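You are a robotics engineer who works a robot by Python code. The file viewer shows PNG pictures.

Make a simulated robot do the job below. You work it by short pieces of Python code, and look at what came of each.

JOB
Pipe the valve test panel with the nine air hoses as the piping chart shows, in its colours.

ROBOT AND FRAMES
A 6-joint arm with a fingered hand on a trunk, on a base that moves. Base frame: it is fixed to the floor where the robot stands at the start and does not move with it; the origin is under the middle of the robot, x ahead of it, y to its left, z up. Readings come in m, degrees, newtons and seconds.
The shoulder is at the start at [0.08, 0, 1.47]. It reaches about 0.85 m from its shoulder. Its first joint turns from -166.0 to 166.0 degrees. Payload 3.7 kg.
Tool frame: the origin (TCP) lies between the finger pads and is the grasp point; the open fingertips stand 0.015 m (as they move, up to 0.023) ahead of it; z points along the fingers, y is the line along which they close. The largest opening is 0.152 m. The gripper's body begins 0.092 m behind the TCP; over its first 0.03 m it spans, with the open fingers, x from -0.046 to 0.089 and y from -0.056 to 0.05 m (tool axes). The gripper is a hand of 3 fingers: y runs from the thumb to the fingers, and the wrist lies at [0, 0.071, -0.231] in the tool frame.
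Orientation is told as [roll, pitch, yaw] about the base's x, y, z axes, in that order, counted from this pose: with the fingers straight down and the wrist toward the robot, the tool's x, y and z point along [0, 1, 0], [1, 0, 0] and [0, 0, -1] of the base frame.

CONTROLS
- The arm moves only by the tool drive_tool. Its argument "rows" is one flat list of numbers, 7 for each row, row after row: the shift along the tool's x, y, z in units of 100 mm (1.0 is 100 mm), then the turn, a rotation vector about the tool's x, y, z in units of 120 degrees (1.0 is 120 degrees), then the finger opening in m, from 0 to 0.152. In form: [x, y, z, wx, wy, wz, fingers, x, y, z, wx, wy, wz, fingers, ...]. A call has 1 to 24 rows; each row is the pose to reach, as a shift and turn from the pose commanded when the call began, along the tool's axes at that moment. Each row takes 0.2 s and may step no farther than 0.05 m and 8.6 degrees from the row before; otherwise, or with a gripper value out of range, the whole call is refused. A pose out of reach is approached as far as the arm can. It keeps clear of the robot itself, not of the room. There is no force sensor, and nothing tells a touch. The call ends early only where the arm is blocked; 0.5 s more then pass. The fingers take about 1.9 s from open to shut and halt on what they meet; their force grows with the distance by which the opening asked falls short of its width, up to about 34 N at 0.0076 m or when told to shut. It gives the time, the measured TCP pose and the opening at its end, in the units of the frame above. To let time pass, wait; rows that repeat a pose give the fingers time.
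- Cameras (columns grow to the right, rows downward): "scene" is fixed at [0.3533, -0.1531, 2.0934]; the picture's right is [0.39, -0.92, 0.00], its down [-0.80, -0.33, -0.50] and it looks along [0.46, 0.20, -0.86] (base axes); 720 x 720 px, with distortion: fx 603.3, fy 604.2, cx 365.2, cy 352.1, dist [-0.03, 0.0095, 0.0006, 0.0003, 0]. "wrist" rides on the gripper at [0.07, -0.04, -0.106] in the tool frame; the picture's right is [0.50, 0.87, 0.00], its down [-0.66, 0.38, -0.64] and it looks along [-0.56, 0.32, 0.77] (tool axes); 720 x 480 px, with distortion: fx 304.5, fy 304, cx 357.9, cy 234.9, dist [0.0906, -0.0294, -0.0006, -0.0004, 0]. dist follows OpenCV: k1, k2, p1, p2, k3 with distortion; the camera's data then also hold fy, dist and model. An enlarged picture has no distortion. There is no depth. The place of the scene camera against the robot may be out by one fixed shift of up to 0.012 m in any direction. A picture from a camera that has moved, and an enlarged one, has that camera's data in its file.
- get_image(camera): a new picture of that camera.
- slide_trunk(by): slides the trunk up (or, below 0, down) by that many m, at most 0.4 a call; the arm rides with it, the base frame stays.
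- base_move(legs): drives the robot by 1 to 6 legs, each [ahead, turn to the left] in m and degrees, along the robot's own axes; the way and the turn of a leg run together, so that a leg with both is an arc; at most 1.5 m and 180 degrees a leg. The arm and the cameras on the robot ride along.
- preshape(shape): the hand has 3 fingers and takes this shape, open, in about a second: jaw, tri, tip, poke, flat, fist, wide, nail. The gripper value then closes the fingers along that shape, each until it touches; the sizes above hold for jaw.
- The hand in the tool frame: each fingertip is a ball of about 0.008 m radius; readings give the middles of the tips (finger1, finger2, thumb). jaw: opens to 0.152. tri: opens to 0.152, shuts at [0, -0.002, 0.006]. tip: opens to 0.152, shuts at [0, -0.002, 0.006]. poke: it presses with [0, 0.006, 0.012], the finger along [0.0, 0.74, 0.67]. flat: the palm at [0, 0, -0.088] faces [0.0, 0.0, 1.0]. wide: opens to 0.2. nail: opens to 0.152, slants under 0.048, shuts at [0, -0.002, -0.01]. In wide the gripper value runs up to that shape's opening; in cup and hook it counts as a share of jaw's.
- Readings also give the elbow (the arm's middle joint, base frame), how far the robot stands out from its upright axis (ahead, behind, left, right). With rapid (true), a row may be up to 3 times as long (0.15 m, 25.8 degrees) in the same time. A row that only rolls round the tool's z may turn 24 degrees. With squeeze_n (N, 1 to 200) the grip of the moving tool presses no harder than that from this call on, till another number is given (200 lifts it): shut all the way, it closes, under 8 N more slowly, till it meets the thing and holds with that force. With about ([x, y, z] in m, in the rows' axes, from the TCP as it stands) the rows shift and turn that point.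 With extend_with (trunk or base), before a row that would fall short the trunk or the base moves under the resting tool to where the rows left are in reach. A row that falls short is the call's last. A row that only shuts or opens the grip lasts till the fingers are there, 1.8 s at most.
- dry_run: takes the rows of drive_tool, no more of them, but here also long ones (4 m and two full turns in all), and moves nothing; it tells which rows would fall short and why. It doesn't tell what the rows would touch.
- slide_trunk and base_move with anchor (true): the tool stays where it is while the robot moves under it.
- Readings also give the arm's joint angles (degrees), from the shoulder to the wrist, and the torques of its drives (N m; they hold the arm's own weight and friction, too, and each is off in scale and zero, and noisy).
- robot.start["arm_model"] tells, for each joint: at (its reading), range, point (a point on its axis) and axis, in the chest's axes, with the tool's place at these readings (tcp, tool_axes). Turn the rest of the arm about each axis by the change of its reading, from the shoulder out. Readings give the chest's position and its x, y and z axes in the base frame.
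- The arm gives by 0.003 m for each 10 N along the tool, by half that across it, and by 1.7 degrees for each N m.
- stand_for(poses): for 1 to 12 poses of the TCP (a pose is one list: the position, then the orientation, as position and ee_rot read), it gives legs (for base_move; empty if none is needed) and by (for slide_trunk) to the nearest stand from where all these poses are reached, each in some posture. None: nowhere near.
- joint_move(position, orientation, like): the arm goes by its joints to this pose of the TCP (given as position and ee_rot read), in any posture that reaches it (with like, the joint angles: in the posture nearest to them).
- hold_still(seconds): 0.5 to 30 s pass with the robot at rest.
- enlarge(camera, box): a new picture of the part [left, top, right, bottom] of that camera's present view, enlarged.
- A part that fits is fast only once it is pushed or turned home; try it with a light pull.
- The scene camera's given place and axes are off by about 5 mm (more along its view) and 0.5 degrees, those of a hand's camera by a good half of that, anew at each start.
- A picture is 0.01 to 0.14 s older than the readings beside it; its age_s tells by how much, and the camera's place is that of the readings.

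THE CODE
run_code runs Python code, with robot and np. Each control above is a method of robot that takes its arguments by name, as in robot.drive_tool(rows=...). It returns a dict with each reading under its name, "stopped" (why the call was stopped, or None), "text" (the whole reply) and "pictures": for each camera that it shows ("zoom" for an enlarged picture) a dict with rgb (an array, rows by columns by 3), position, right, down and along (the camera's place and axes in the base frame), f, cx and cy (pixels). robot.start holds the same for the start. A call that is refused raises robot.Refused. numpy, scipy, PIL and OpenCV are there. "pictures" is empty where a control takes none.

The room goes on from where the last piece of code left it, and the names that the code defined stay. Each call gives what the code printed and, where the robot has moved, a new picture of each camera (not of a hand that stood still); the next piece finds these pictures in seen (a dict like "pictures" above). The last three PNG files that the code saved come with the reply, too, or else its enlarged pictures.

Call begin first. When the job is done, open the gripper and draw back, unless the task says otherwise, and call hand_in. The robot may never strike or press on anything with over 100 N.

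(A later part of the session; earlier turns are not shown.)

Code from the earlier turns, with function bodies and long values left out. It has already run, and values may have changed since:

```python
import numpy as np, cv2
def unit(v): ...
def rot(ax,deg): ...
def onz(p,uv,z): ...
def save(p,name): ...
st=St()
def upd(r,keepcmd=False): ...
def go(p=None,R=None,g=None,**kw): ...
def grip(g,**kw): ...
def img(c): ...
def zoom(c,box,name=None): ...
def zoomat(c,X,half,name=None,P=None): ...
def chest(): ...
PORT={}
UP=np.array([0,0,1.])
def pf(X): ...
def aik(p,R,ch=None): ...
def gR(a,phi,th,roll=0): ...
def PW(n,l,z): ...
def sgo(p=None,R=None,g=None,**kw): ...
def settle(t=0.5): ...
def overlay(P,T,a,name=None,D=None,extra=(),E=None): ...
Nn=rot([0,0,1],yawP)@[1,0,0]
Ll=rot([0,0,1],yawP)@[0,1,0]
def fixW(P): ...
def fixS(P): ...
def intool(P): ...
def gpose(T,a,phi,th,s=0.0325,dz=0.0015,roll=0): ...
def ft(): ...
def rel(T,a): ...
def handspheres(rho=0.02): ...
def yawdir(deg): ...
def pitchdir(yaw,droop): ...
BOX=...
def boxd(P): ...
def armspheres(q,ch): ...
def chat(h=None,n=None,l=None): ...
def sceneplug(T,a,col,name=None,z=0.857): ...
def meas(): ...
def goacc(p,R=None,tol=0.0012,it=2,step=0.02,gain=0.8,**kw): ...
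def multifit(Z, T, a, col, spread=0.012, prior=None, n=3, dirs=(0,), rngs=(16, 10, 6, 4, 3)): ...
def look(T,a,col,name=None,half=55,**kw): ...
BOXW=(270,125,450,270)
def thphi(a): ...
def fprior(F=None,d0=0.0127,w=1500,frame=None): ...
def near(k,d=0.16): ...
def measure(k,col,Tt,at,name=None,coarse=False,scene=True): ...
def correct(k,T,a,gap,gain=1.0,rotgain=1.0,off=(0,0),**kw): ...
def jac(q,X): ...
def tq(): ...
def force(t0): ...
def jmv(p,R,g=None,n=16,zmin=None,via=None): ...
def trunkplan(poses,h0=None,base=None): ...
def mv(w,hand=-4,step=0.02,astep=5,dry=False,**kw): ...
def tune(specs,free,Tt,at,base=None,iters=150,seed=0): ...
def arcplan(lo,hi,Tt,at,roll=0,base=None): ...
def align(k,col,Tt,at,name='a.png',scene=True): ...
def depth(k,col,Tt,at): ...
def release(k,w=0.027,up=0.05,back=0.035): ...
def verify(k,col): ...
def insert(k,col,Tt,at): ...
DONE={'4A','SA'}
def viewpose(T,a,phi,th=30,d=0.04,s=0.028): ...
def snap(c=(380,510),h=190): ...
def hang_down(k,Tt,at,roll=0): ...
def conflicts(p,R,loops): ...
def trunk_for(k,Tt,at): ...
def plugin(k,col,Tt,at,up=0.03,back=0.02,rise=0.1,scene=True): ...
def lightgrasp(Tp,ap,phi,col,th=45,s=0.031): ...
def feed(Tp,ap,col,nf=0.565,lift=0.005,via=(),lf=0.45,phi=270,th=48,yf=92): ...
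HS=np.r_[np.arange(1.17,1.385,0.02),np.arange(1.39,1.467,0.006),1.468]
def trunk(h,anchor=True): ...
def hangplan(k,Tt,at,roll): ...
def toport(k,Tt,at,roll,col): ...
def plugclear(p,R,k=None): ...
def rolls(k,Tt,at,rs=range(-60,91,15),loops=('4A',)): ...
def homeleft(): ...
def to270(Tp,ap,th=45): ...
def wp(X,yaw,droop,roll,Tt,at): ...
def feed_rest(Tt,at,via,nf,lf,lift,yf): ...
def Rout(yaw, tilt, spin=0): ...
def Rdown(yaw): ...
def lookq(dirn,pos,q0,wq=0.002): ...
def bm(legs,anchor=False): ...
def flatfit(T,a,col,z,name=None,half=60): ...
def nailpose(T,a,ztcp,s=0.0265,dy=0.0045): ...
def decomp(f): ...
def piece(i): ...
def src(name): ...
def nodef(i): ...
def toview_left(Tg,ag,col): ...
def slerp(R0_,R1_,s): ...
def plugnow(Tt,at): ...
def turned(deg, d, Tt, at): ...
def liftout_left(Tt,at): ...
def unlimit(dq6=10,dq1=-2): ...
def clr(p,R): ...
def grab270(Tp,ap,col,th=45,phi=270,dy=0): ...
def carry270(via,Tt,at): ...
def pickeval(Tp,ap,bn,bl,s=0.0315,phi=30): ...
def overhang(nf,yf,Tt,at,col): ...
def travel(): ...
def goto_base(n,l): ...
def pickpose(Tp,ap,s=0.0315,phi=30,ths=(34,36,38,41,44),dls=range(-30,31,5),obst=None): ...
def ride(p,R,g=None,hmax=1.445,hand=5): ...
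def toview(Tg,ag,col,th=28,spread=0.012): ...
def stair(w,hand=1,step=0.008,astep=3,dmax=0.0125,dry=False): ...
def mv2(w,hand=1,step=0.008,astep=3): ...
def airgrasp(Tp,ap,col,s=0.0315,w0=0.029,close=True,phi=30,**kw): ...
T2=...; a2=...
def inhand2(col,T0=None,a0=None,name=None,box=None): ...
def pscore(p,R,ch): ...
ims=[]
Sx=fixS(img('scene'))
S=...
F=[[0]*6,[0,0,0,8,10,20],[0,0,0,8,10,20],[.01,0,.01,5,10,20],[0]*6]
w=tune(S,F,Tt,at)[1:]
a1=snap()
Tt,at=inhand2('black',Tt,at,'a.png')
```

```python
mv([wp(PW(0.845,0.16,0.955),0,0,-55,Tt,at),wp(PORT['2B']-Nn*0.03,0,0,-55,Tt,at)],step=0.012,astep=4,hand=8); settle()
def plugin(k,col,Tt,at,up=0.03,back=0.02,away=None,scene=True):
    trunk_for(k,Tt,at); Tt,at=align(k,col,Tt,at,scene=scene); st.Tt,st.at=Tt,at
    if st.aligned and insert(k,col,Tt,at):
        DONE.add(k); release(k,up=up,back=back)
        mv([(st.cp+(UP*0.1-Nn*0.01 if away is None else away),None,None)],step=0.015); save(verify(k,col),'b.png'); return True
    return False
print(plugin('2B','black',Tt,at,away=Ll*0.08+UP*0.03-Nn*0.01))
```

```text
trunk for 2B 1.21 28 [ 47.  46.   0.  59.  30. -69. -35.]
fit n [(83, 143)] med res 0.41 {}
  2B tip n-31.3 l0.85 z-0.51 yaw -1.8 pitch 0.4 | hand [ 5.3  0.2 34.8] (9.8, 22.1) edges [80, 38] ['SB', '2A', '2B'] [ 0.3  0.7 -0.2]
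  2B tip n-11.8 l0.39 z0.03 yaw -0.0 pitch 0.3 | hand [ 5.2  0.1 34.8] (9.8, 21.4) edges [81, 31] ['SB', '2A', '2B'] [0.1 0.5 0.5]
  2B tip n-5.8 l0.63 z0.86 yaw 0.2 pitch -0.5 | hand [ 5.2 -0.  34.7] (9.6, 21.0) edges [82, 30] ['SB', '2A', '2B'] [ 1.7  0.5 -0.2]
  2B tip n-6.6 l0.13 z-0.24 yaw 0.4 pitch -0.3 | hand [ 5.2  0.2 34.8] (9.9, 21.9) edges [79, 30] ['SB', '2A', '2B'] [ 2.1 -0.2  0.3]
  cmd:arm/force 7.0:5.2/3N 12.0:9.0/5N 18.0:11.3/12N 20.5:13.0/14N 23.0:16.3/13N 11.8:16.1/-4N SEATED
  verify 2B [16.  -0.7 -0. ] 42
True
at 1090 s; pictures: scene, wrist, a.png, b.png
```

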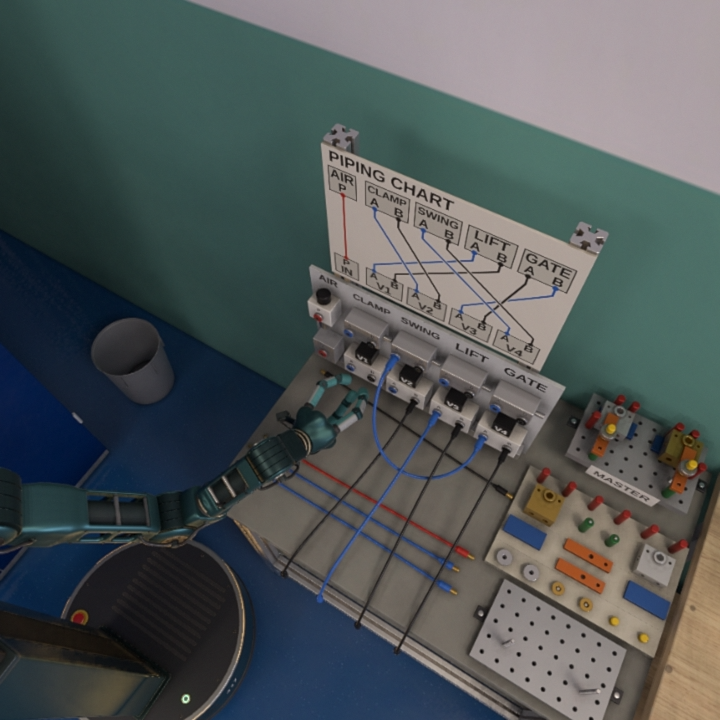

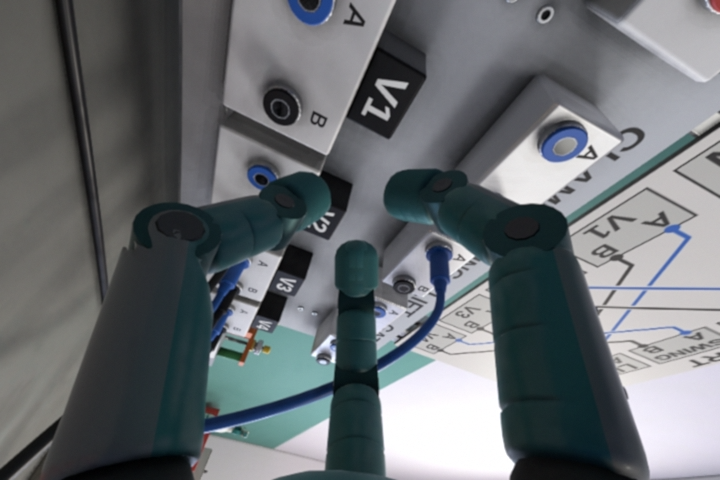

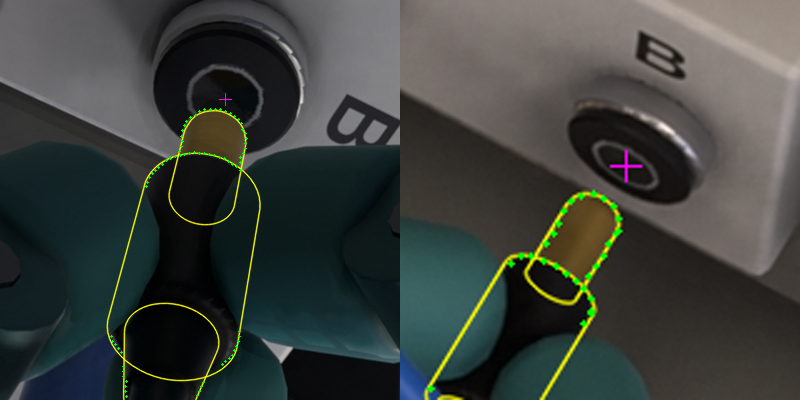

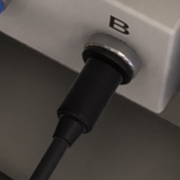

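```python
mv([(PW(0.70,0.33,1.03),gR(yawdir(-10),30,35),0.028)],step=0.03,astep=7)
Sx=fixS(img('scene')); Z=fixS(zoomat('scene',PW(0.87,0.24,0.855),70,P=Sx)); save(Z,'a.png')
T9,a9=sceneplug(PW(0.89,0.335,0.857),yawdir(85),'black')
src('handspheres')
```

```text
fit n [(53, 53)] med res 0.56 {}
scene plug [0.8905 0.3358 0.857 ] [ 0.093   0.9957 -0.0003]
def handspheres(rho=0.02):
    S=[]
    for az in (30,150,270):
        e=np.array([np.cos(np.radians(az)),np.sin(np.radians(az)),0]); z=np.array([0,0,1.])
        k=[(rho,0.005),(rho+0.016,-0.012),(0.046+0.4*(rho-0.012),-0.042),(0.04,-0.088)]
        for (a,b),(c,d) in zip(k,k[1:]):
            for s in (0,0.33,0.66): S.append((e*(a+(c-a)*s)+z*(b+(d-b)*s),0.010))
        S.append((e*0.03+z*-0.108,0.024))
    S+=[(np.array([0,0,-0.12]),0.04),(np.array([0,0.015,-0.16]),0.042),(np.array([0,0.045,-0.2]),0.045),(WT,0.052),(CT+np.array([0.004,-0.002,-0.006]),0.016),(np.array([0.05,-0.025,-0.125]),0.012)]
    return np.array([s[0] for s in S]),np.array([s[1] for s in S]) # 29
at 1097 s; pictures: scene, wrist, a.png
```

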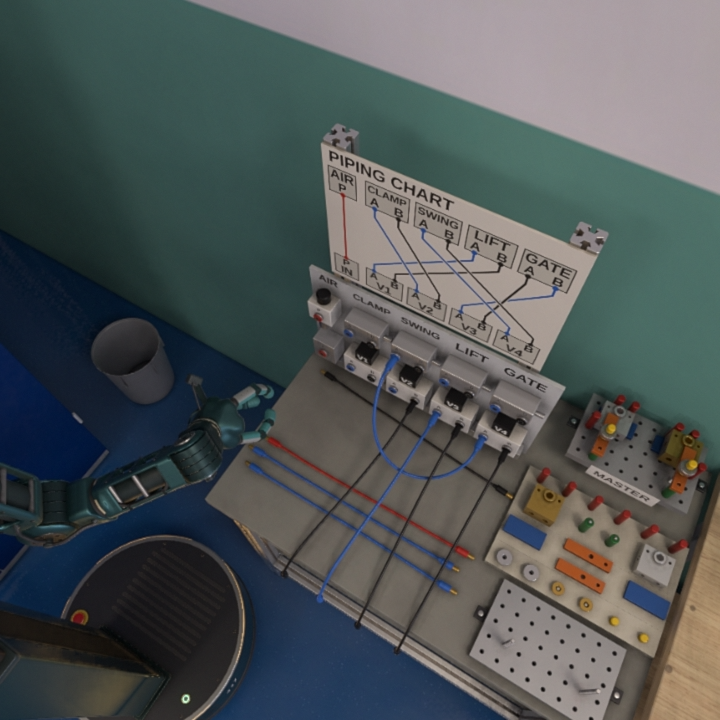

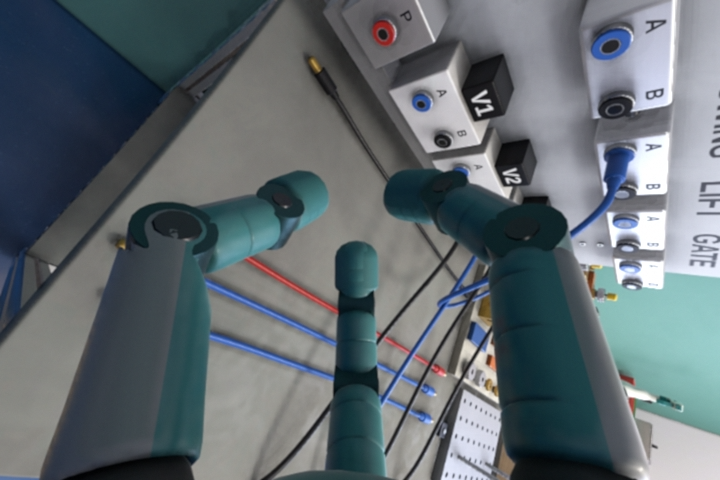

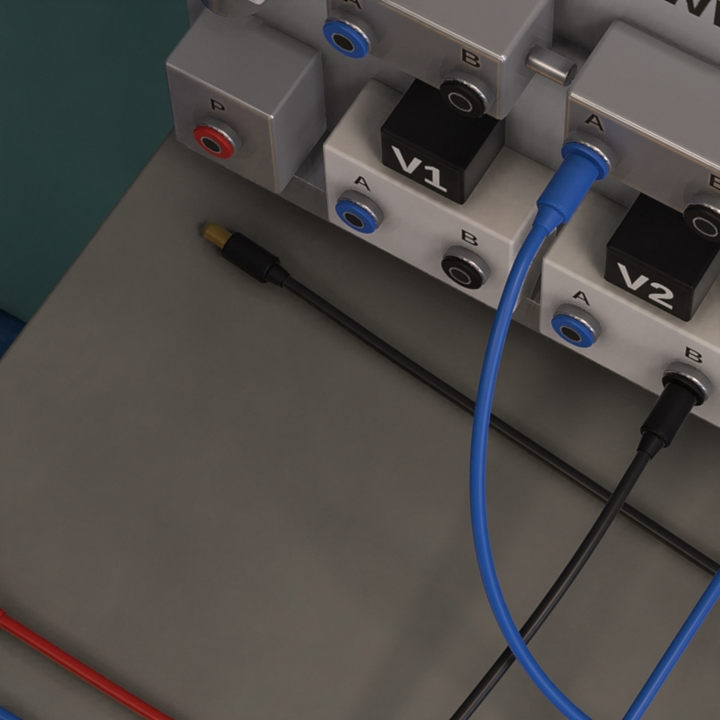

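```python
for uv in ((290,280),(400,357),(540,450),(700,560)): print(pf(onz(Z,uv,0.8535)))
W=fixW(img('wrist'))
for uv in ((336,97),(385,175)): print('w',pf(onz(W,uv,0.8535)))
def tubeobs():
    P=[]
    for j in DONE:
        c=pf(PORT[j]); P+=[[c[0]-d,c[1],c[2]] for d in np.arange(0,0.10,0.01)]
    return np.array(P)
OB=tubeobs(); C0,r0=handspheres(0.009); r0=r0.copy(); r0[[0,10,20]]=0.008
BOXn=BOX[1:]
def bd(P,B):
    d=np.full(len(P),9.)
    for lo,hi in B:
        v=np.maximum(np.array(lo)-P,P-np.array(hi)); d=np.minimum(d,np.linalg.norm(np.clip(v,0,None),axis=1)+np.minimum(v.max(1),0))
    return d
res=[]
for l_ in (0.18,0.21,0.25,0.28):
  nt=0.886-(0.289-l_)*0.1
  for phi in (30,90,150,210,270,330):
    for pitch in (45,52,60,68):
      for yaw in (-60,-45,-30,-15,0,15):
        R=gR(yawdir(yaw),phi,pitch); Cw=pf(C0@R.T); tips=Cw[[0,10,20]]
        low=tips[tips[:,2]<tips[:,2].min()+0.003]; h=low[np.argmin(low[:,0])]
        p=np.array([nt+0.012,l_,0.859])-h; X=p+Cw
        ct=(X[:,2]-r0-0.85)[[i for i in range(len(r0)) if i not in (0,10,20)]].min()*1e3
        cb=(bd(X,BOXn)-r0).min()*1e3; co=(np.linalg.norm(X[:,None]-OB[None],axis=2)-r0[:,None]-0.007).min()*1e3
        if min(ct+6,cb,co)<3: continue
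        m=max(pscore(PW(*p),R,chat(h_))[0] for h_ in HS[:14:2])
        res.append((min(ct+6,cb,co,m),l_,phi,pitch,yaw,round(ct),round(cb),round(co),round(m)))
for r in sorted(res,reverse=True)[:12]: print(r)
```

```text
[0.8889 0.2897 0.8535]
[0.8813 0.2273 0.8535]
[0.874  0.1518 0.8535]
[0.8644 0.0676 0.8535]
w [0.8903 0.2896 0.8535]
w [0.8761 0.1731 0.8535]
(np.float64(5.233345237791615), 0.21, 330, 45, 0, -1, 8, 56, 27)
(np.float64(5.233345237791615), 0.21, 210, 45, 0, -1, 8, 29, 23)
(np.float64(5.233345237791615), 0.21, 90, 45, 0, -1, 8, 6, 18)
(np.float64(5.233345237791615), 0.18, 330, 45, 0, -1, 10, 28, 15)
(np.float64(5.233345237791615), 0.18, 210, 45, 0, -1, 10, 14, 24)
(np.float64(3.8953913821187114), 0.25, 330, 45, 0, -1, 4, 66, 32)
(np.float64(3.8953913821187114), 0.25, 210, 45, 0, -1, 4, 63, 26)
(np.float64(3.8953913821187114), 0.25, 90, 45, 0, -1, 4, 44, 21)
at 1097 s; pictures: none, as the robot has not moved
```

```python
grip(0.0,squeeze_n=5,quiet=True); settle(); print(ft())
F0=np.array(st.r['fingertips'])
def rakepose(n,l,z,yaw,pitch,phi=30):
    R=gR(yawdir(yaw),phi,pitch); return PW(n,l,z)-R@(0.5*(F0[1]+F0[2])),R
for yaw in (0,-10,-20):
    p,R=rakepose(0.890,0.223,0.8615,yaw,38); X=pf(p+C0@R.T)
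    print(yaw,'box %.1f'%((bd(X,BOXn)-r0).min()*1e3),'table %.1f'%((X[:,2]-r0-0.85).min()*1e3),conflicts(p,R,('4A',)),[round(pscore(p,R,chat(h))[0]) for h in (1.2,1.25,1.3,1.35)],pf(p+F0@R.T).round(4).tolist())
p,R=rakepose(0.84,0.223,0.885,-10,38)
mv([(p+UP*0.04+Ll*0.03,R,None),(p,R,None)],step=0.02,hand=3); trunk(1.25); settle()
```

```text
('rho', array([7.5, 8.4, 7.4]), 'z', array([8. , 7.5, 7.2]), 'w', 0.0001, 'h', array([181.1, 172.2, 172.3]))
0 box 1.6 table 3.7 {'4A': {'wrist': -5}} [16, 10, -99, -99] [[0.8975, 0.2232, 0.87], [0.8901, 0.2161, 0.8614], [0.8899, 0.2299, 0.8616]]
-10 box 1.4 table 3.7 {} [19, 26, 13, -99] [[0.8974, 0.2219, 0.87], [0.8889, 0.2162, 0.8614], [0.8911, 0.2298, 0.8616]]
-20 box 1.1 table 3.7 {} [24, 31, 26, 5] [[0.8971, 0.2206, 0.87], [0.8878, 0.2165, 0.8614], [0.8922, 0.2295, 0.8616]]
mv: clear 22 cap 14.4 [(0, 12, 1.438, 10), (11, 14, 1.35, 24)]
at 1108 s; pictures: scene, wrist
```

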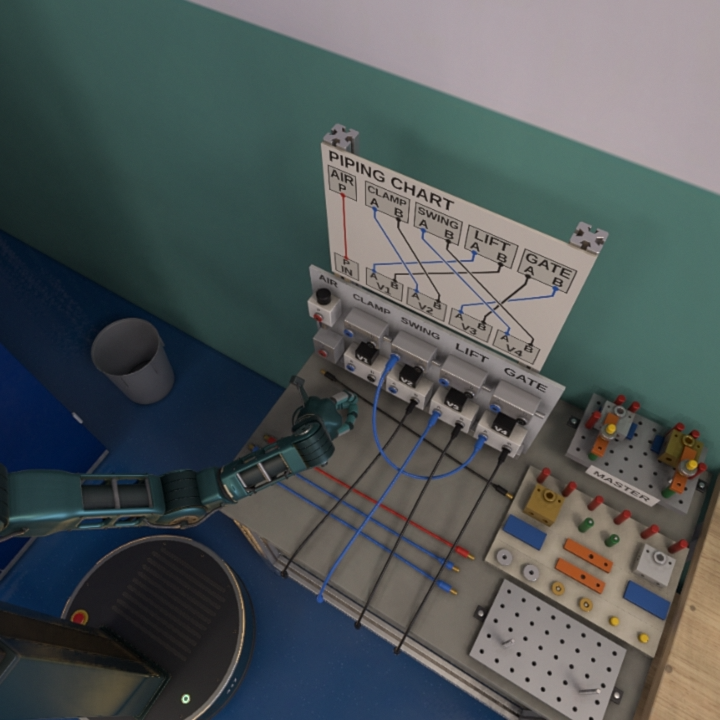

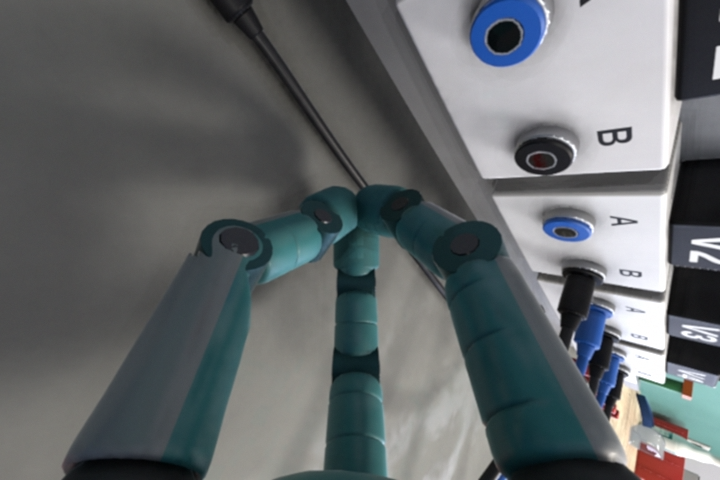

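```python
p,R=rakepose(0.872,0.223,0.871,-10,36); goacc(p,R,hand=-6); off=st.cp-p; settle(); t0=tq()
for n_,z_ in ((0.882,0.871),(0.889,0.870),(0.889,0.866),(0.889,0.8635),(0.8885,0.861)):
    p,R=rakepose(n_,0.223,z_,-10,36); go(p+off,step=0.004,quiet=True); settle(); F=force(t0); print(n_,z_,F.round(1),pf(meas()[0]+meas()[1]@(0.5*(F0[1]+F0[2]))))
    if F[0]>6 or F[2]<-4: break
i1=img('wrist')['rgb']
p0=st.cp.copy(); go(p0-Nn*0.02-UP*0.0005,step=0.004,quiet=True); settle(); print(force(t0)); i2=img('wrist')['rgb']
save(np.hstack([i1[:,100:620],i2[:,100:620]]),'a.png')
```

```text
0.882 0.871 [-0.1  0.1 -0.2] [0.8815 0.2224 0.8709]
0.889 0.87 [-0.5 -0.   0.4] [0.8884 0.2223 0.87  ]
0.889 0.866 [-0.3  0.   0.2] [0.8878 0.2225 0.8661]
0.889 0.8635 [-0.4  0.1  0.3] [0.8878 0.2236 0.8643]
0.8885 0.861 [-0.8  0.7 -2. ] [0.8873 0.2238 0.8619]
[-1.6 -0.6 -3. ]
at 1119 s; pictures: scene, wrist, a.png
```

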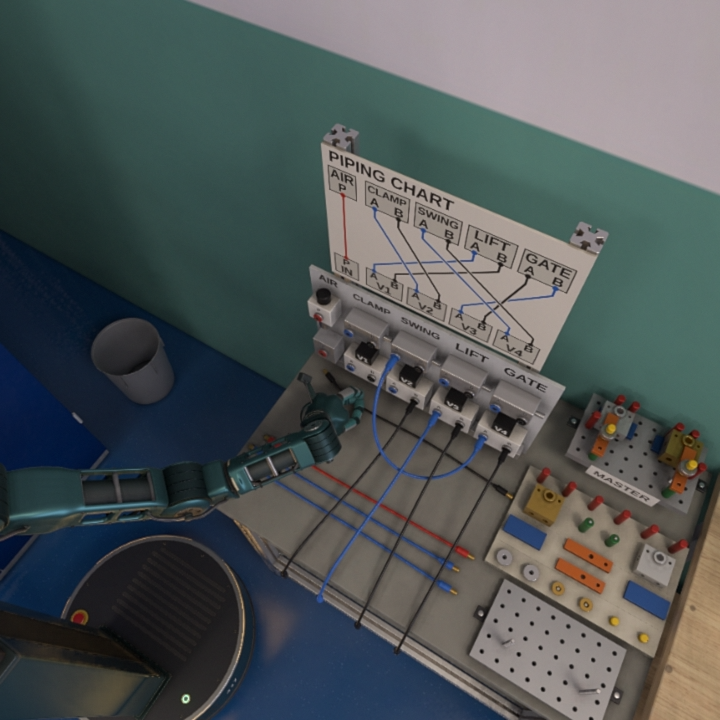

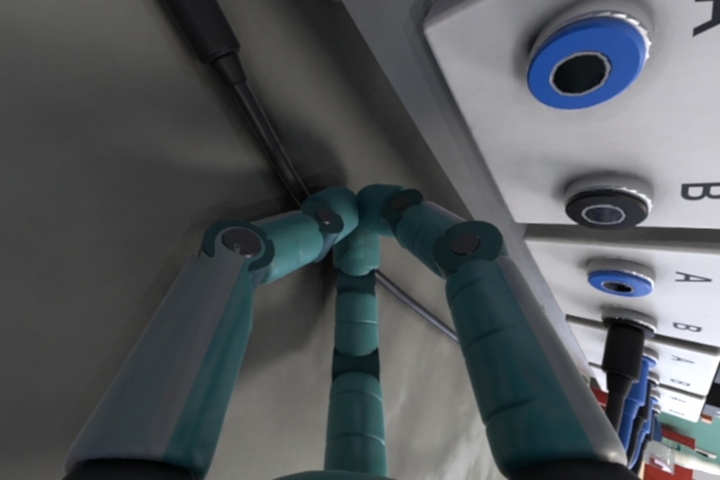

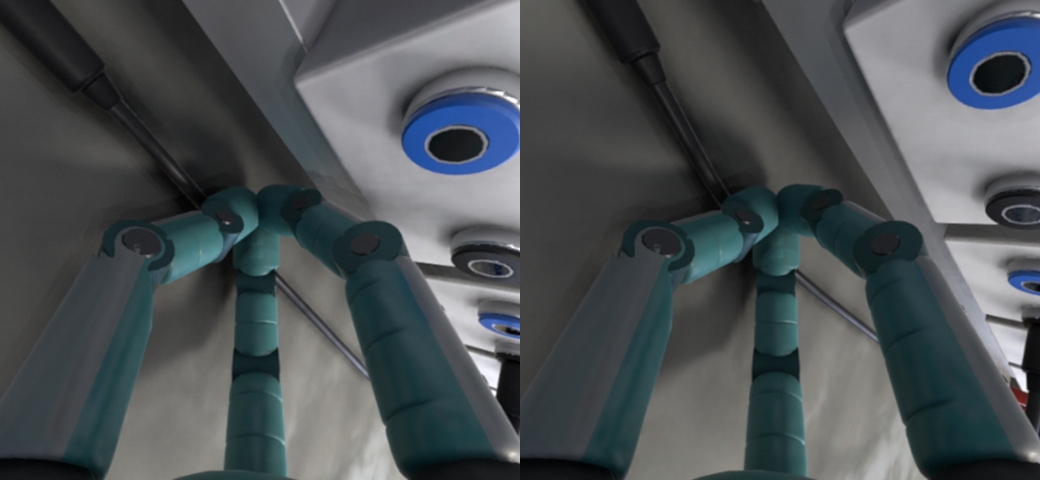

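```python
w=[]
for n_,l_,yw,pt in ((0.83,0.228,-5,42),(0.78,0.236,5,52),(0.742,0.245,12,58)):
    p,R=rakepose(n_,l_,0.8605,yw,pt); w.append((p+off,R,None))
print([[round(pscore(p,R,chat(h))[0]) for h in (1.25,1.3,1.35,1.4,1.44)] for p,R,g in w])
mv(w,dry=True,hand=-6,step=0.008,astep=3)
```

```text
[[11, 19, 18, -99, -99], [-5, 3, 13, -99, -99], [-16, -8, 2, 9, -99]]
mv: clear -1 cap 10.8 [(0, 13, 1.33, 8), (12, 18, 1.37, 6)]
at 1119 s; pictures: none, as the robot has not moved
```

```python
def rake(n_,l_,z_,yw,pt,step=0.008):
    p,R=rakepose(n_,l_,z_,yw,pt); sgo(p+off,R,hand=-8,step=step,astep=3,quiet=True)
def tipnow(): m=meas(); return pf(m[0]+m[1]@(0.5*(F0[1]+F0[2])))
rake(0.82,0.228,0.8605,-8,40); settle(); print(tipnow(),force(t0))
rake(0.824,0.228,0.872,-8,40); trunk(1.335); settle()
rake(0.824,0.228,0.870,-5,48); settle(); off=off+UP*(0.870-tipnow()[2]); t0=tq()
rake(0.824,0.228,0.861,-5,48,step=0.004); settle(); print(tipnow(),force(t0))
rake(0.775,0.236,0.8605,-5,52); settle(); print(tipnow(),force(t0))
rake(0.742,0.240,0.8605,-5,55); settle(); print(tipnow(),force(t0))
rake(0.75,0.24,0.89,-5,48); settle()
mv([(st.cp+UP*0.08-Nn*0.05+Ll*0.06,gR(yawdir(-10),30,35),0.028)],step=0.025)
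save(zoomat('scene',PW(0.78,0.15,0.855),110,P=fixS(img('scene'))),'a.png')
```

```text
[0.8208 0.2284 0.8612] [-0.6  0.3 -3.4]
[0.8239 0.2288 0.8614] [-0.1 -0.4 -2.6]
[0.7748 0.2342 0.8605] [-1.9  0.4 -5.1]
[0.7422 0.2397 0.8612] [-0.1  0.4 -3. ]
at 1138 s; pictures: scene, wrist, a.png
```

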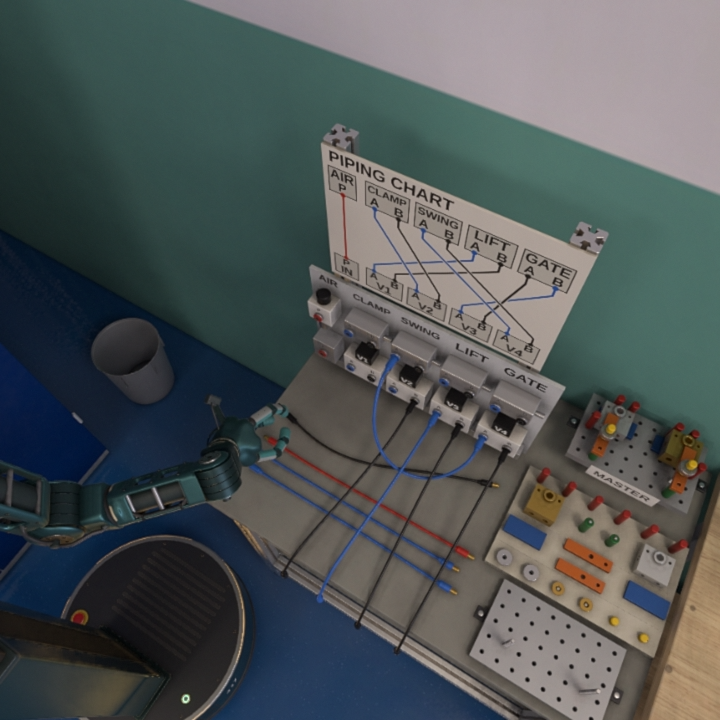

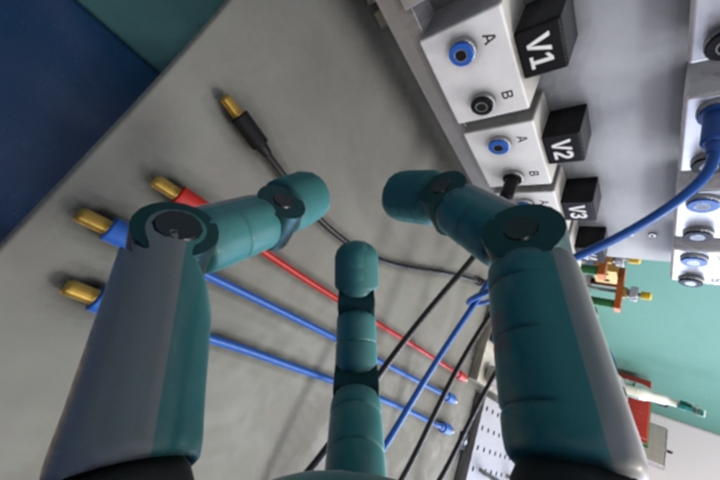

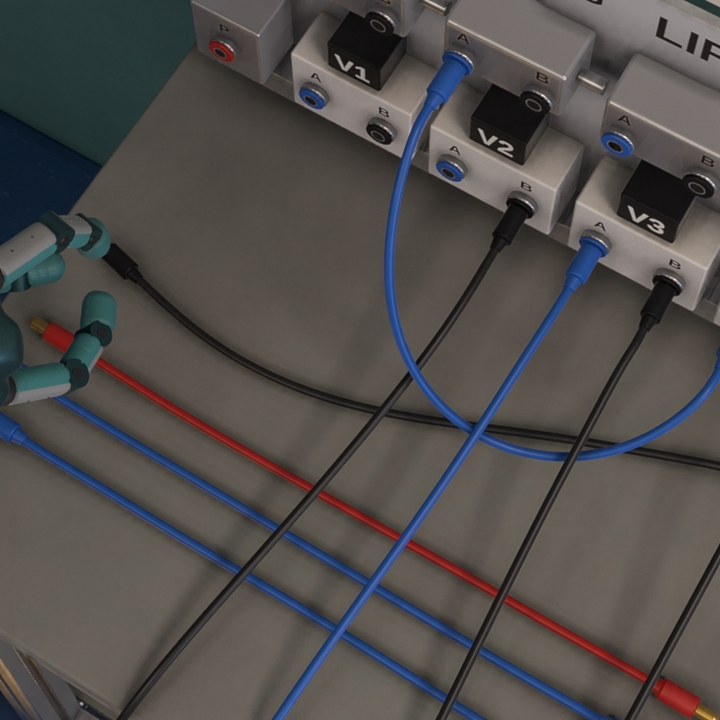

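```python
W=fixW(img('wrist')); T=onz(W,(222,97),0.857); B=onz(W,(268,152),0.855); a=unit((T-B)*[1,1,0])
T9,a9=flatfit(T,a,'black',0.857,'a.png')
upd(robot.slide_trunk(by=float(1.468-st.r['chest position'][2])))
goto_base(0.188,0.17)
```

```text
fit n [(125, 125)] med res 0.52 {}
flat [0.7666 0.3506 0.8506] [0.225  0.9744 0.0002] 123
base [0.0961 0.5146 1.4675] [0.1651, 0.4913, -7.8] None tcp [0.5847 0.3017 0.9843]
travel [[0.59, 0.32, 0.98], [0.59, 0.38, 0.97], [0.59, 0.43, 0.97], [0.58, 0.47, 0.97], [0.57, 0.51, 0.98]]
base [0.1045 0.1751 1.4684] [0.1292, 0.1605, -8.7] None tcp [0.5776 0.1689 0.9855]
base [0.1862 0.1744 1.4693] [0.2099, 0.1439, -8.7] None tcp [0.6614 0.1683 0.9857]
at 1158 s; pictures: scene, wrist, a.png
```

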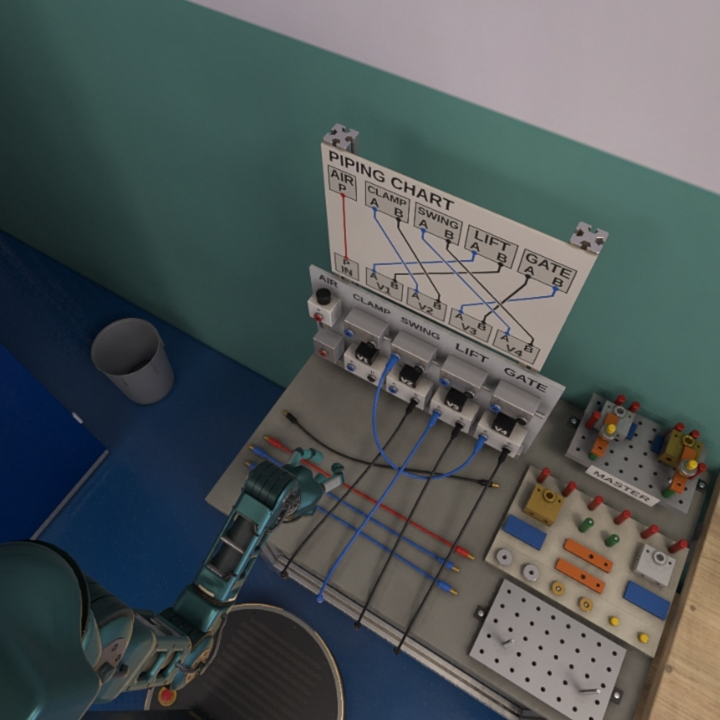

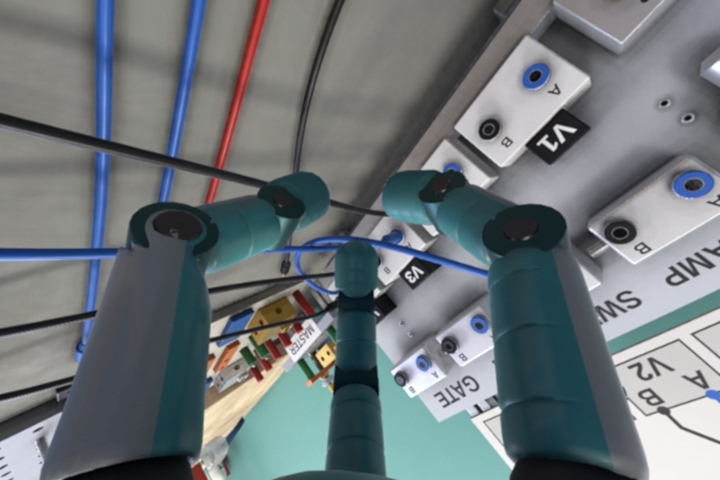

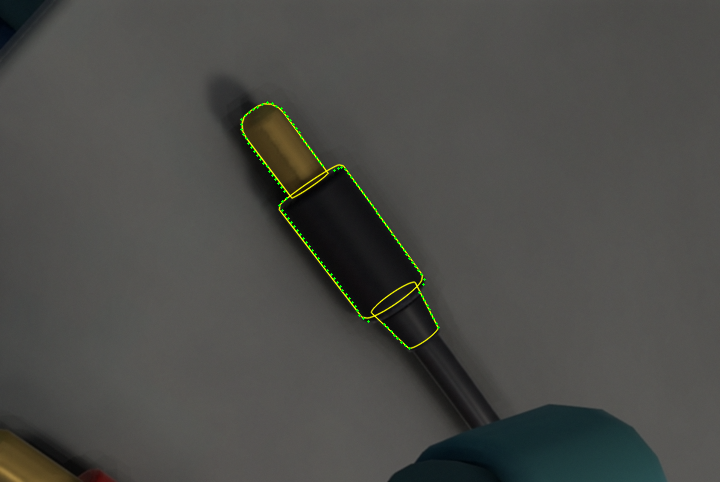

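```python
mv([(PW(0.62,0.28,1.04),gR(yawdir(20),30,25),0.026)],step=0.03,astep=7)
Tp,ap=sceneplug(PW(0.62,0.353,0.857),Ll,'blue')
to270(Tp,ap)
Tt,at=grab270(Tp,ap,'blue',dy=-10)
carry270([(0.60,0.40,0.868,86),(0.57,0.43,0.868,92)],Tt,at)
Z=intool(zoom('wrist',BOXW)); T2,a2=multifit(Z,Tt,at,'blue',spread=0.008,dirs=(-10,0,10),prior=fprior(w=500)); overlay(Z,T2,a2,'b.png',E=st.fitdat[0][2]); print(Tt*1e3,T2*1e3,thphi(a2)); rel(T2,a2)
```

```text
fit n [(46, 58)] med res 0.48 {}
scene plug [0.6214 0.3534 0.857 ] [ 0.0411  0.9992 -0.    ]
jmv {'m': 25.1, 'jump': 2.3, 'hand': 93.0, 'arm': 206.0, 'q': [2.0, 16.0, 0.0, 72.0, 85.0, -90.0, 87.0], 'q5': 85.0} z [1.03 1.   0.98 0.97 0.97 0.99] n [0.62 0.64 0.65 0.66 0.66 0.66]
fit n [(72, 166)] med res 0.22 {}
plug [0.624  0.3514 0.8566] yaw 88.0 droop 1.2
Traceback (most recent call last):
  File "code183", line 4, in <module>
    Tt,at=grab270(Tp,ap,'blue',dy=-10)
          ~~~~~~~^^^^^^^^^^^^^^^^^^^^^
  File "code158", line 6, in grab270
    assert len(st.fitdat[0][1])>0.5*len(st.fitdat[0][3])
           ^^^^^^^^^^^^^^^^^^^^^^^^^^^^^^^^^^^^^^^^^^^^^
AssertionError
at 1167 s; pictures: scene, wrist, a.png
```

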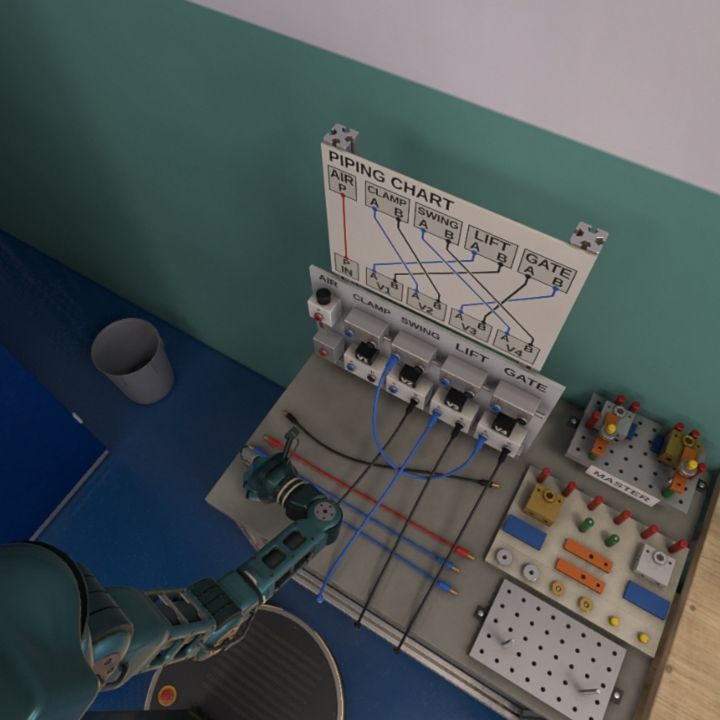

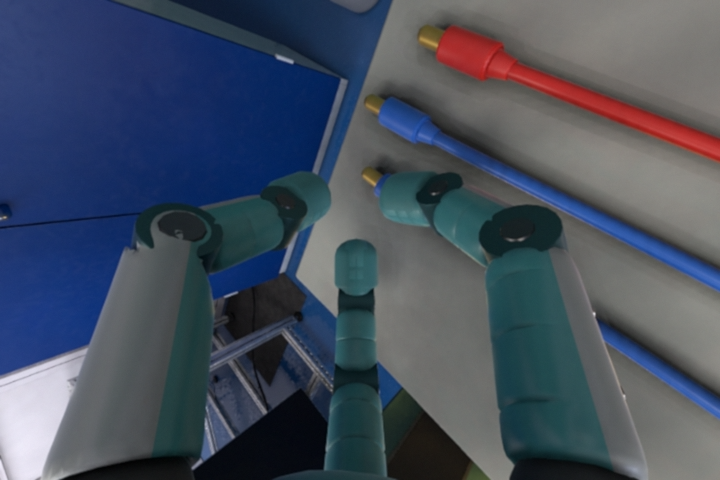

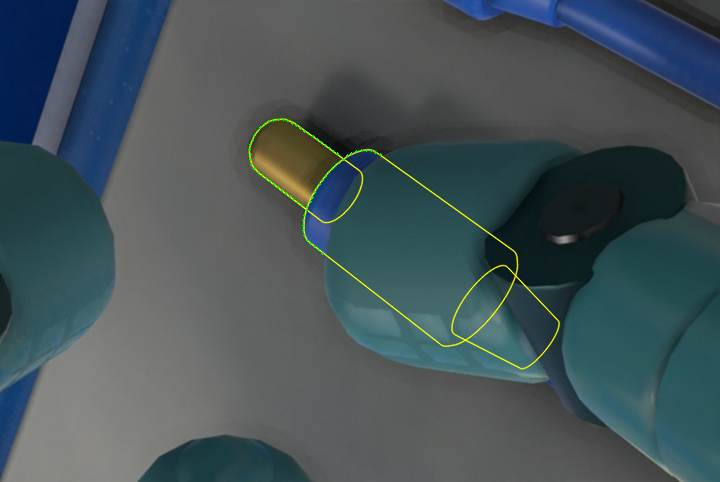

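```python
def grab270(Tp,ap,col,th=45,phi=270,dy=0):
    def turn(Tp,ap): a_=rot(UP,dy)@ap; return Tp-ap*0.031+a_*0.031,a_
    p,R=gpose(*turn(Tp,ap),phi,th,s=0.031,dz=0.0045)
    mv([(p+UP*0.02-R[:,2]*0.012,R,0.026)],hand=-12); 
    hs=[(min(pscore(p+UP*z,R,chat(h))[0] for z in (-0.006,0.025)),h) for h in HS]; m,h=max(hs)
    cur=min(pscore(p+UP*z,R,chest())[0] for z in (-0.006,0.025))
    if cur<min(m-3,10): trunk(h)
    settle()
    Tp,ap=look(Tp,ap,col,'a.png',spread=0.005,prior=lambda T,a:[(T[2]-0.02*a[2]-0.857)*3e3,a[2]*60])
    assert len(st.fitdat[0][1])>55
    Tp,ap=turn(Tp,ap)
    pg=lightgrasp(Tp,ap,phi,col,th); go(pg+UP*0.006,step=0.003,quiet=True)
    if st.w<0.003: raise RuntimeError('no plug')
    return st.cR.T@(Tp-pg+UP*0.002), st.cR.T@unit(ap*[1,1,0])
def hand270(col,Tt,at):
    Z=intool(zoom('wrist',BOXW)); T2,a2=multifit(Z,Tt,at,col,spread=0.008,dirs=(-10,0,10),prior=fprior(w=500)); overlay(Z,T2,a2,'b.png',E=st.fitdat[0][2]); print(Tt*1e3,T2*1e3,thphi(a2)); rel(T2,a2); return T2,a2
Tt,at=grab270(PW(0.624,0.3514,0.857),yawdir(88),'blue',dy=-10)
carry270([(0.60,0.40,0.868,86),(0.57,0.43,0.868,92)],Tt,at)
T2,a2=hand270('blue',Tt,at)
```

```text
fit n [(80, 165)] med res 0.25 {}
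plug [0.6218 0.3523 0.8573] yaw 87.9 droop 1.2
down 0.0 [11.4 11.1 33.7] F [ 0.4  0.8 -0.2]
shut ('rho', array([14.7, 14. ,  8. ]), 'z', array([6.3, 5.7, 4.1]), 'w', 0.0072, 'h', array([ 8.1,  8.4, 20.4])) F [-0.4 -0.8 -1.2]
('rho', array([14.1, 14. ,  6. ]), 'z', array([6.3, 5.7, 4.9]), 'w', 0.0076)
fit n [(65, 147)] med res 0.17 {}
[ -2.0743 -11.0677  28.6488] [ -3.0707 -11.3779  29.1549] (43.9, -96.8)
s 30.1 up 2.8 left -13.1 d 13.5 | s 29.0 up 2.8 left 11.3 d 11.7 | s 21.5 up 12.9 left -1.6 d 13.0
at 1177 s; pictures: scene, wrist, a.png, b.png
```

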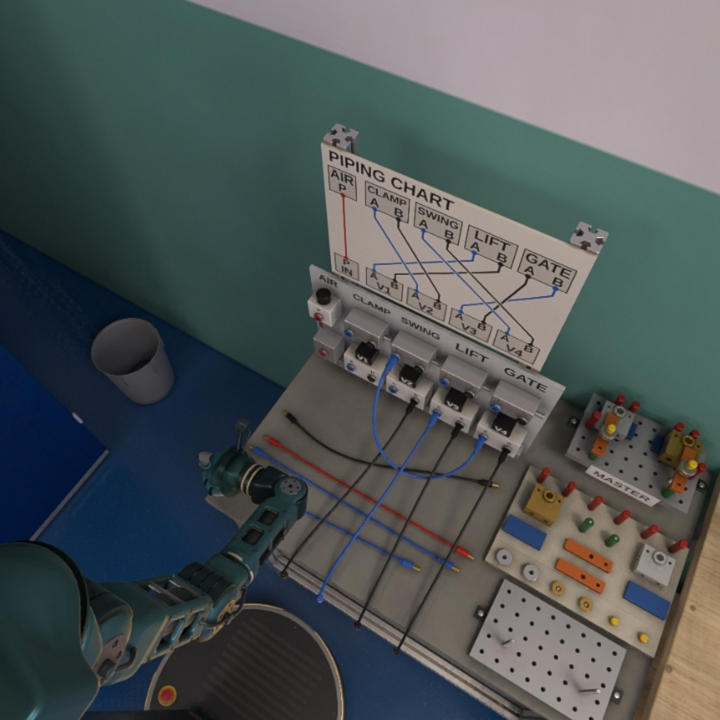

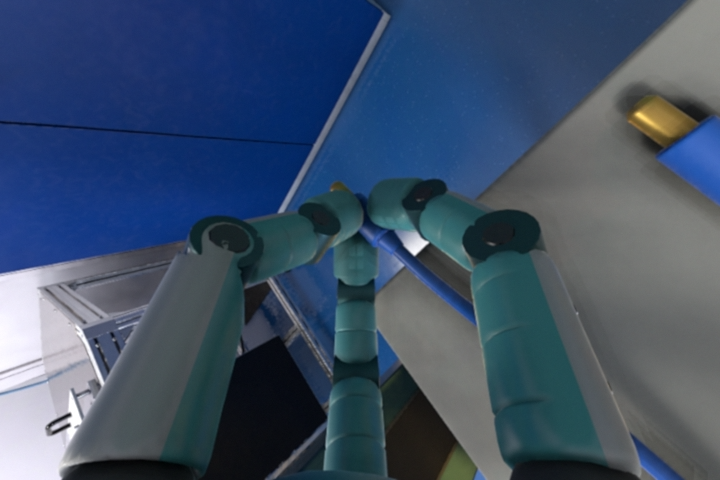

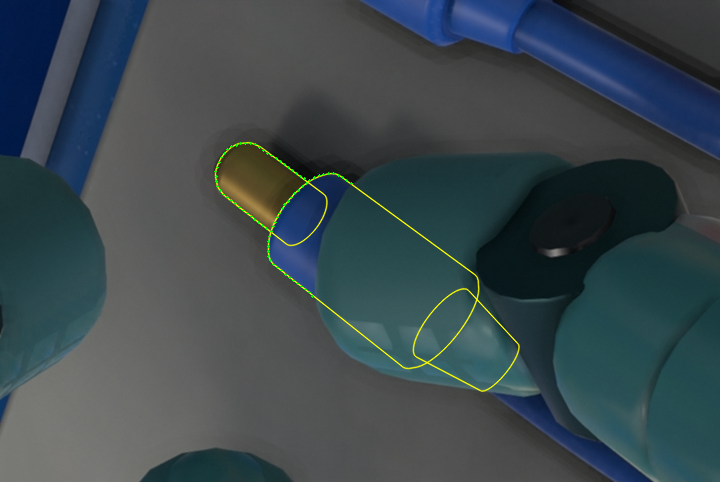

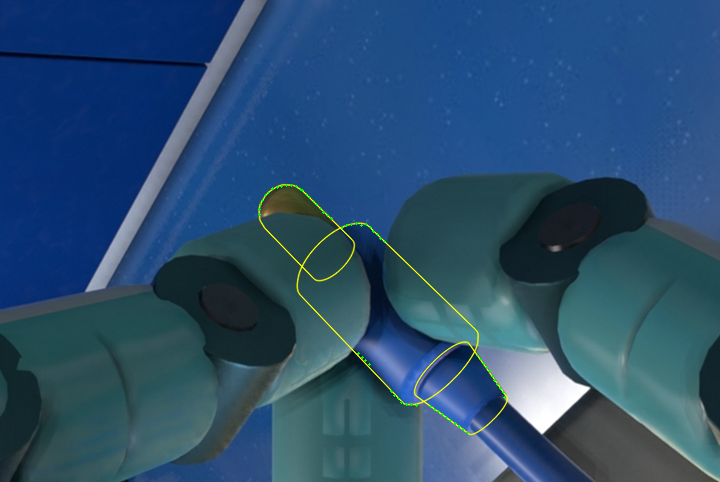

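```python
Tt,at=T2,a2
def overhang(nf,yf,Tt,at,col,dl=0.001):
    mv([wp(PW(nf,0.450+dl,0.845),yf,12,0,Tt,at),wp(PW(nf,0.444+dl,0.816),yf,33,0,Tt,at),wp(PW(nf,0.431+dl,0.792-dl),yf,53,0,Tt,at)],hand=3,step=0.006,astep=3); settle(0.5)
    grip(0.03,quiet=True); settle(1.5)
    Tp,ap=look(st.cp+st.cR@Tt,st.cR@at,col,'b.png',spread=0.012,dirs=(-10,0,10))
    mv([(st.cp-st.cR[:,2]*0.04+Ll*0.012,None,None)],hand=3,step=0.01); settle(1)
    return Tp,ap
carry270([(0.565,0.452,0.864,94)],Tt,at)
Tp,ap=overhang(0.565,94,Tt,at,'blue')
print(st.r['chest position'])
Tp,ap=toview_left(Tp,ap,'blue'); pickpose(Tp,ap);
```

```text
('rho', array([14.1, 14. ,  6. ]), 'z', array([6.3, 5.7, 4.9]), 'w', 0.0077)
fit n [(175, 193)] med res 0.41 {}
plug [0.5627 0.433  0.7912] yaw 94.7 droop 51.0
[0.2096, 0.1455, 1.4684]
jmv {'m': 3.9, 'jump': 3.9, 'hand': 9.0, 'arm': 197.0, 'q': [-33.0, 20.0, 0.0, 62.0, 18.0, -111.0, -7.0], 'q5': 67.3} z [0.86 0.86 0.86 0.85 0.86 0.87] n [0.57 0.59 0.6  0.6  0.58 0.54]
fit n [(12, 126)] med res 0.20 {}
plug [0.5476 0.4352 0.8444] yaw 48.4 droop 43.3
pick th 36 dyaw -5 clear 14.1 margin 9.1
at 1194 s; pictures: scene, wrist, b.png, a.png
```

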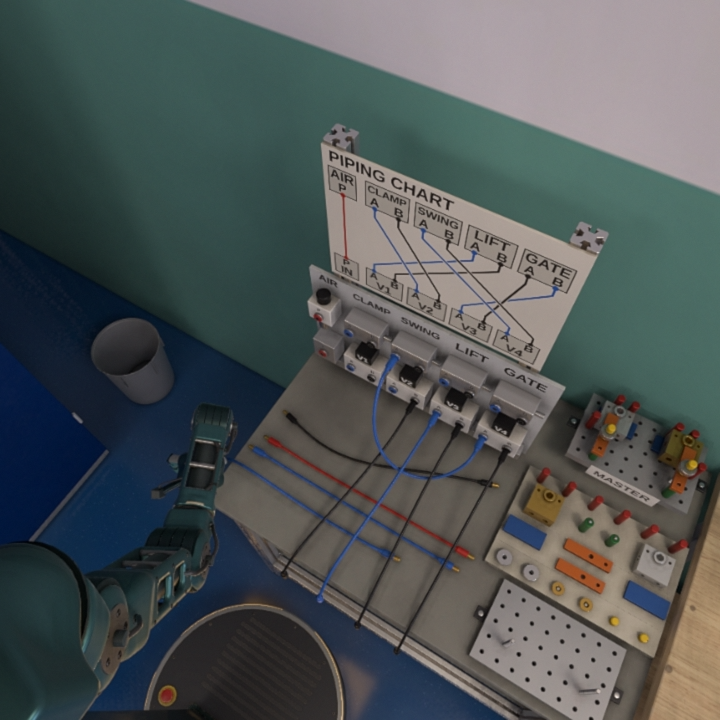

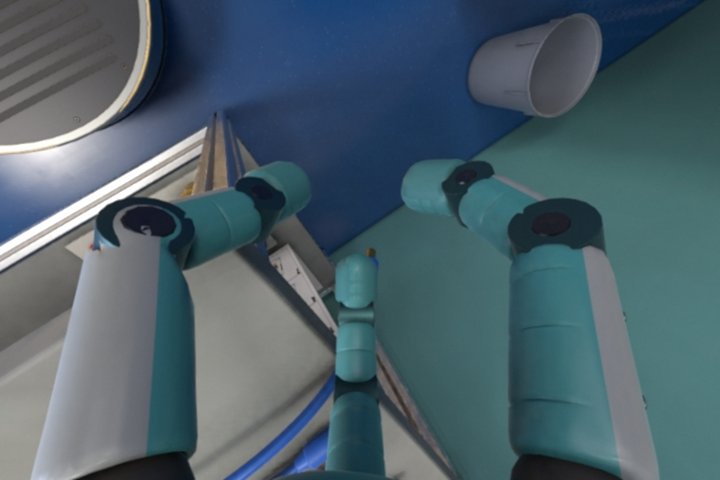

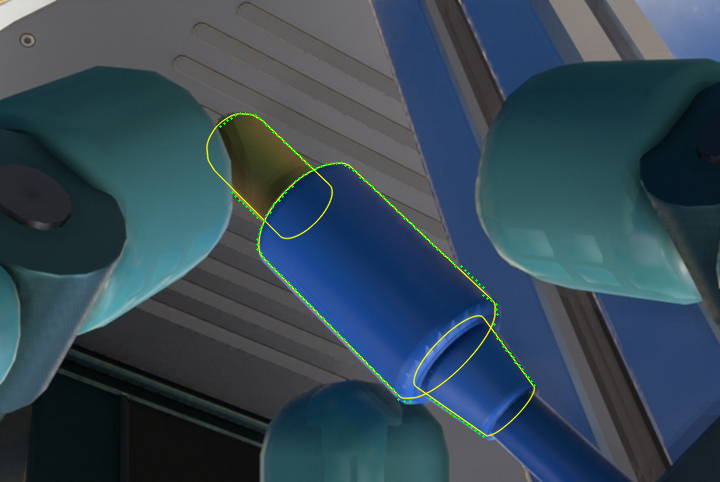

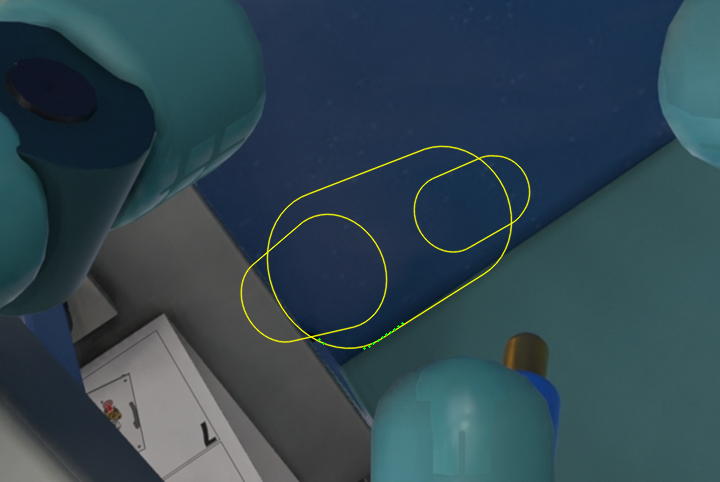

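```python
W=fixW(img('wrist'))
for z in (0.79,0.775,0.76): print(pf(onz(W,(371,250),z)))
print(pf(st.p+np.array(st.r['fingertips'])@st.R.T).round(3))
unlimit(8,-1); settle(1)
W=fixW(img('wrist'))
```

```text
[0.6092 0.4345 0.79  ]
[0.6207 0.4361 0.775 ]
[0.6322 0.4378 0.76  ]
[[0.537 0.456 0.866]
 [0.568 0.416 0.846]
 [0.515 0.411 0.846]]
unlimit [19, 22, 24, 27] [0.5663 0.4484 0.8568]
at 1196 s; pictures: scene, wrist
```

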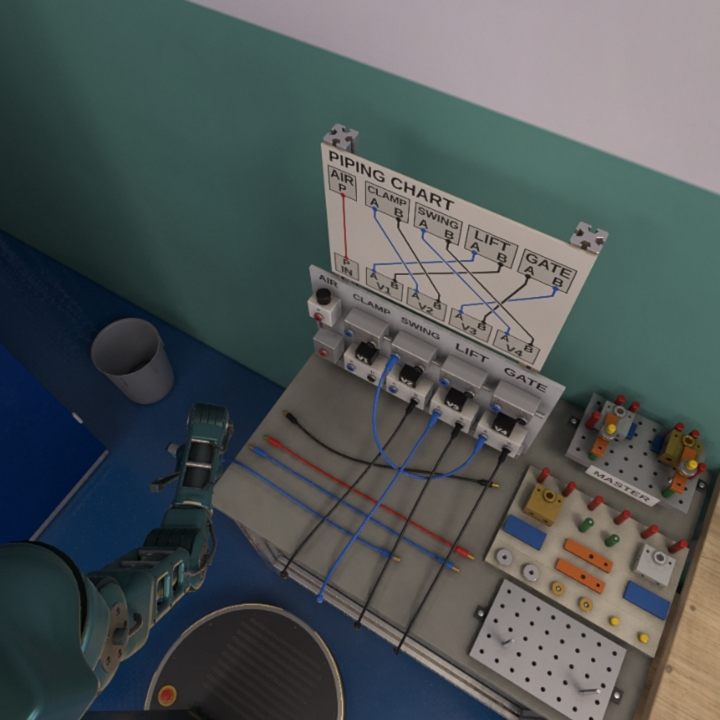

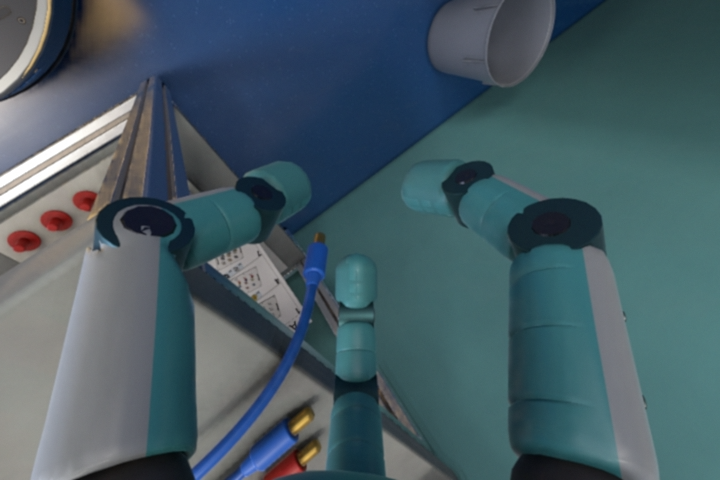

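```python
W0=W
Tg=onz(W,(320.5,234),0.777); print(pf(Tg))
Tp,ap=look(Tg,pitchdir(85,60),'blue','a.png',spread=0.006,dirs=(-10,0,10))
pickpose(Tp,ap);
print([ (bn,bl,pickeval(Tp,ap,bn,bl)) for bn,bl in ((0.186,0.174),(0.2,0.174),(0.19,0.3),(0.2,0.45))])
```

```text
[0.6168 0.4345 0.777 ]
fit n [(54, 117)] med res 0.40 {}
plug [0.6159 0.4347 0.7783] yaw 88.3 droop 58.0
pick th 36 dyaw 0 clear 7.0 margin 3.0
[(0.186, 0.174, (38, 0, 9, 0, np.float64(1.36))), (0.2, 0.174, (34, 0, 5, 4, np.float64(1.39))), (0.19, 0.3, (38, 0, 9, 8, np.float64(1.44))), (0.2, 0.45, (38, 0, 9, 9, np.float64(1.47)))]
at 1196 s; pictures: a.png
```

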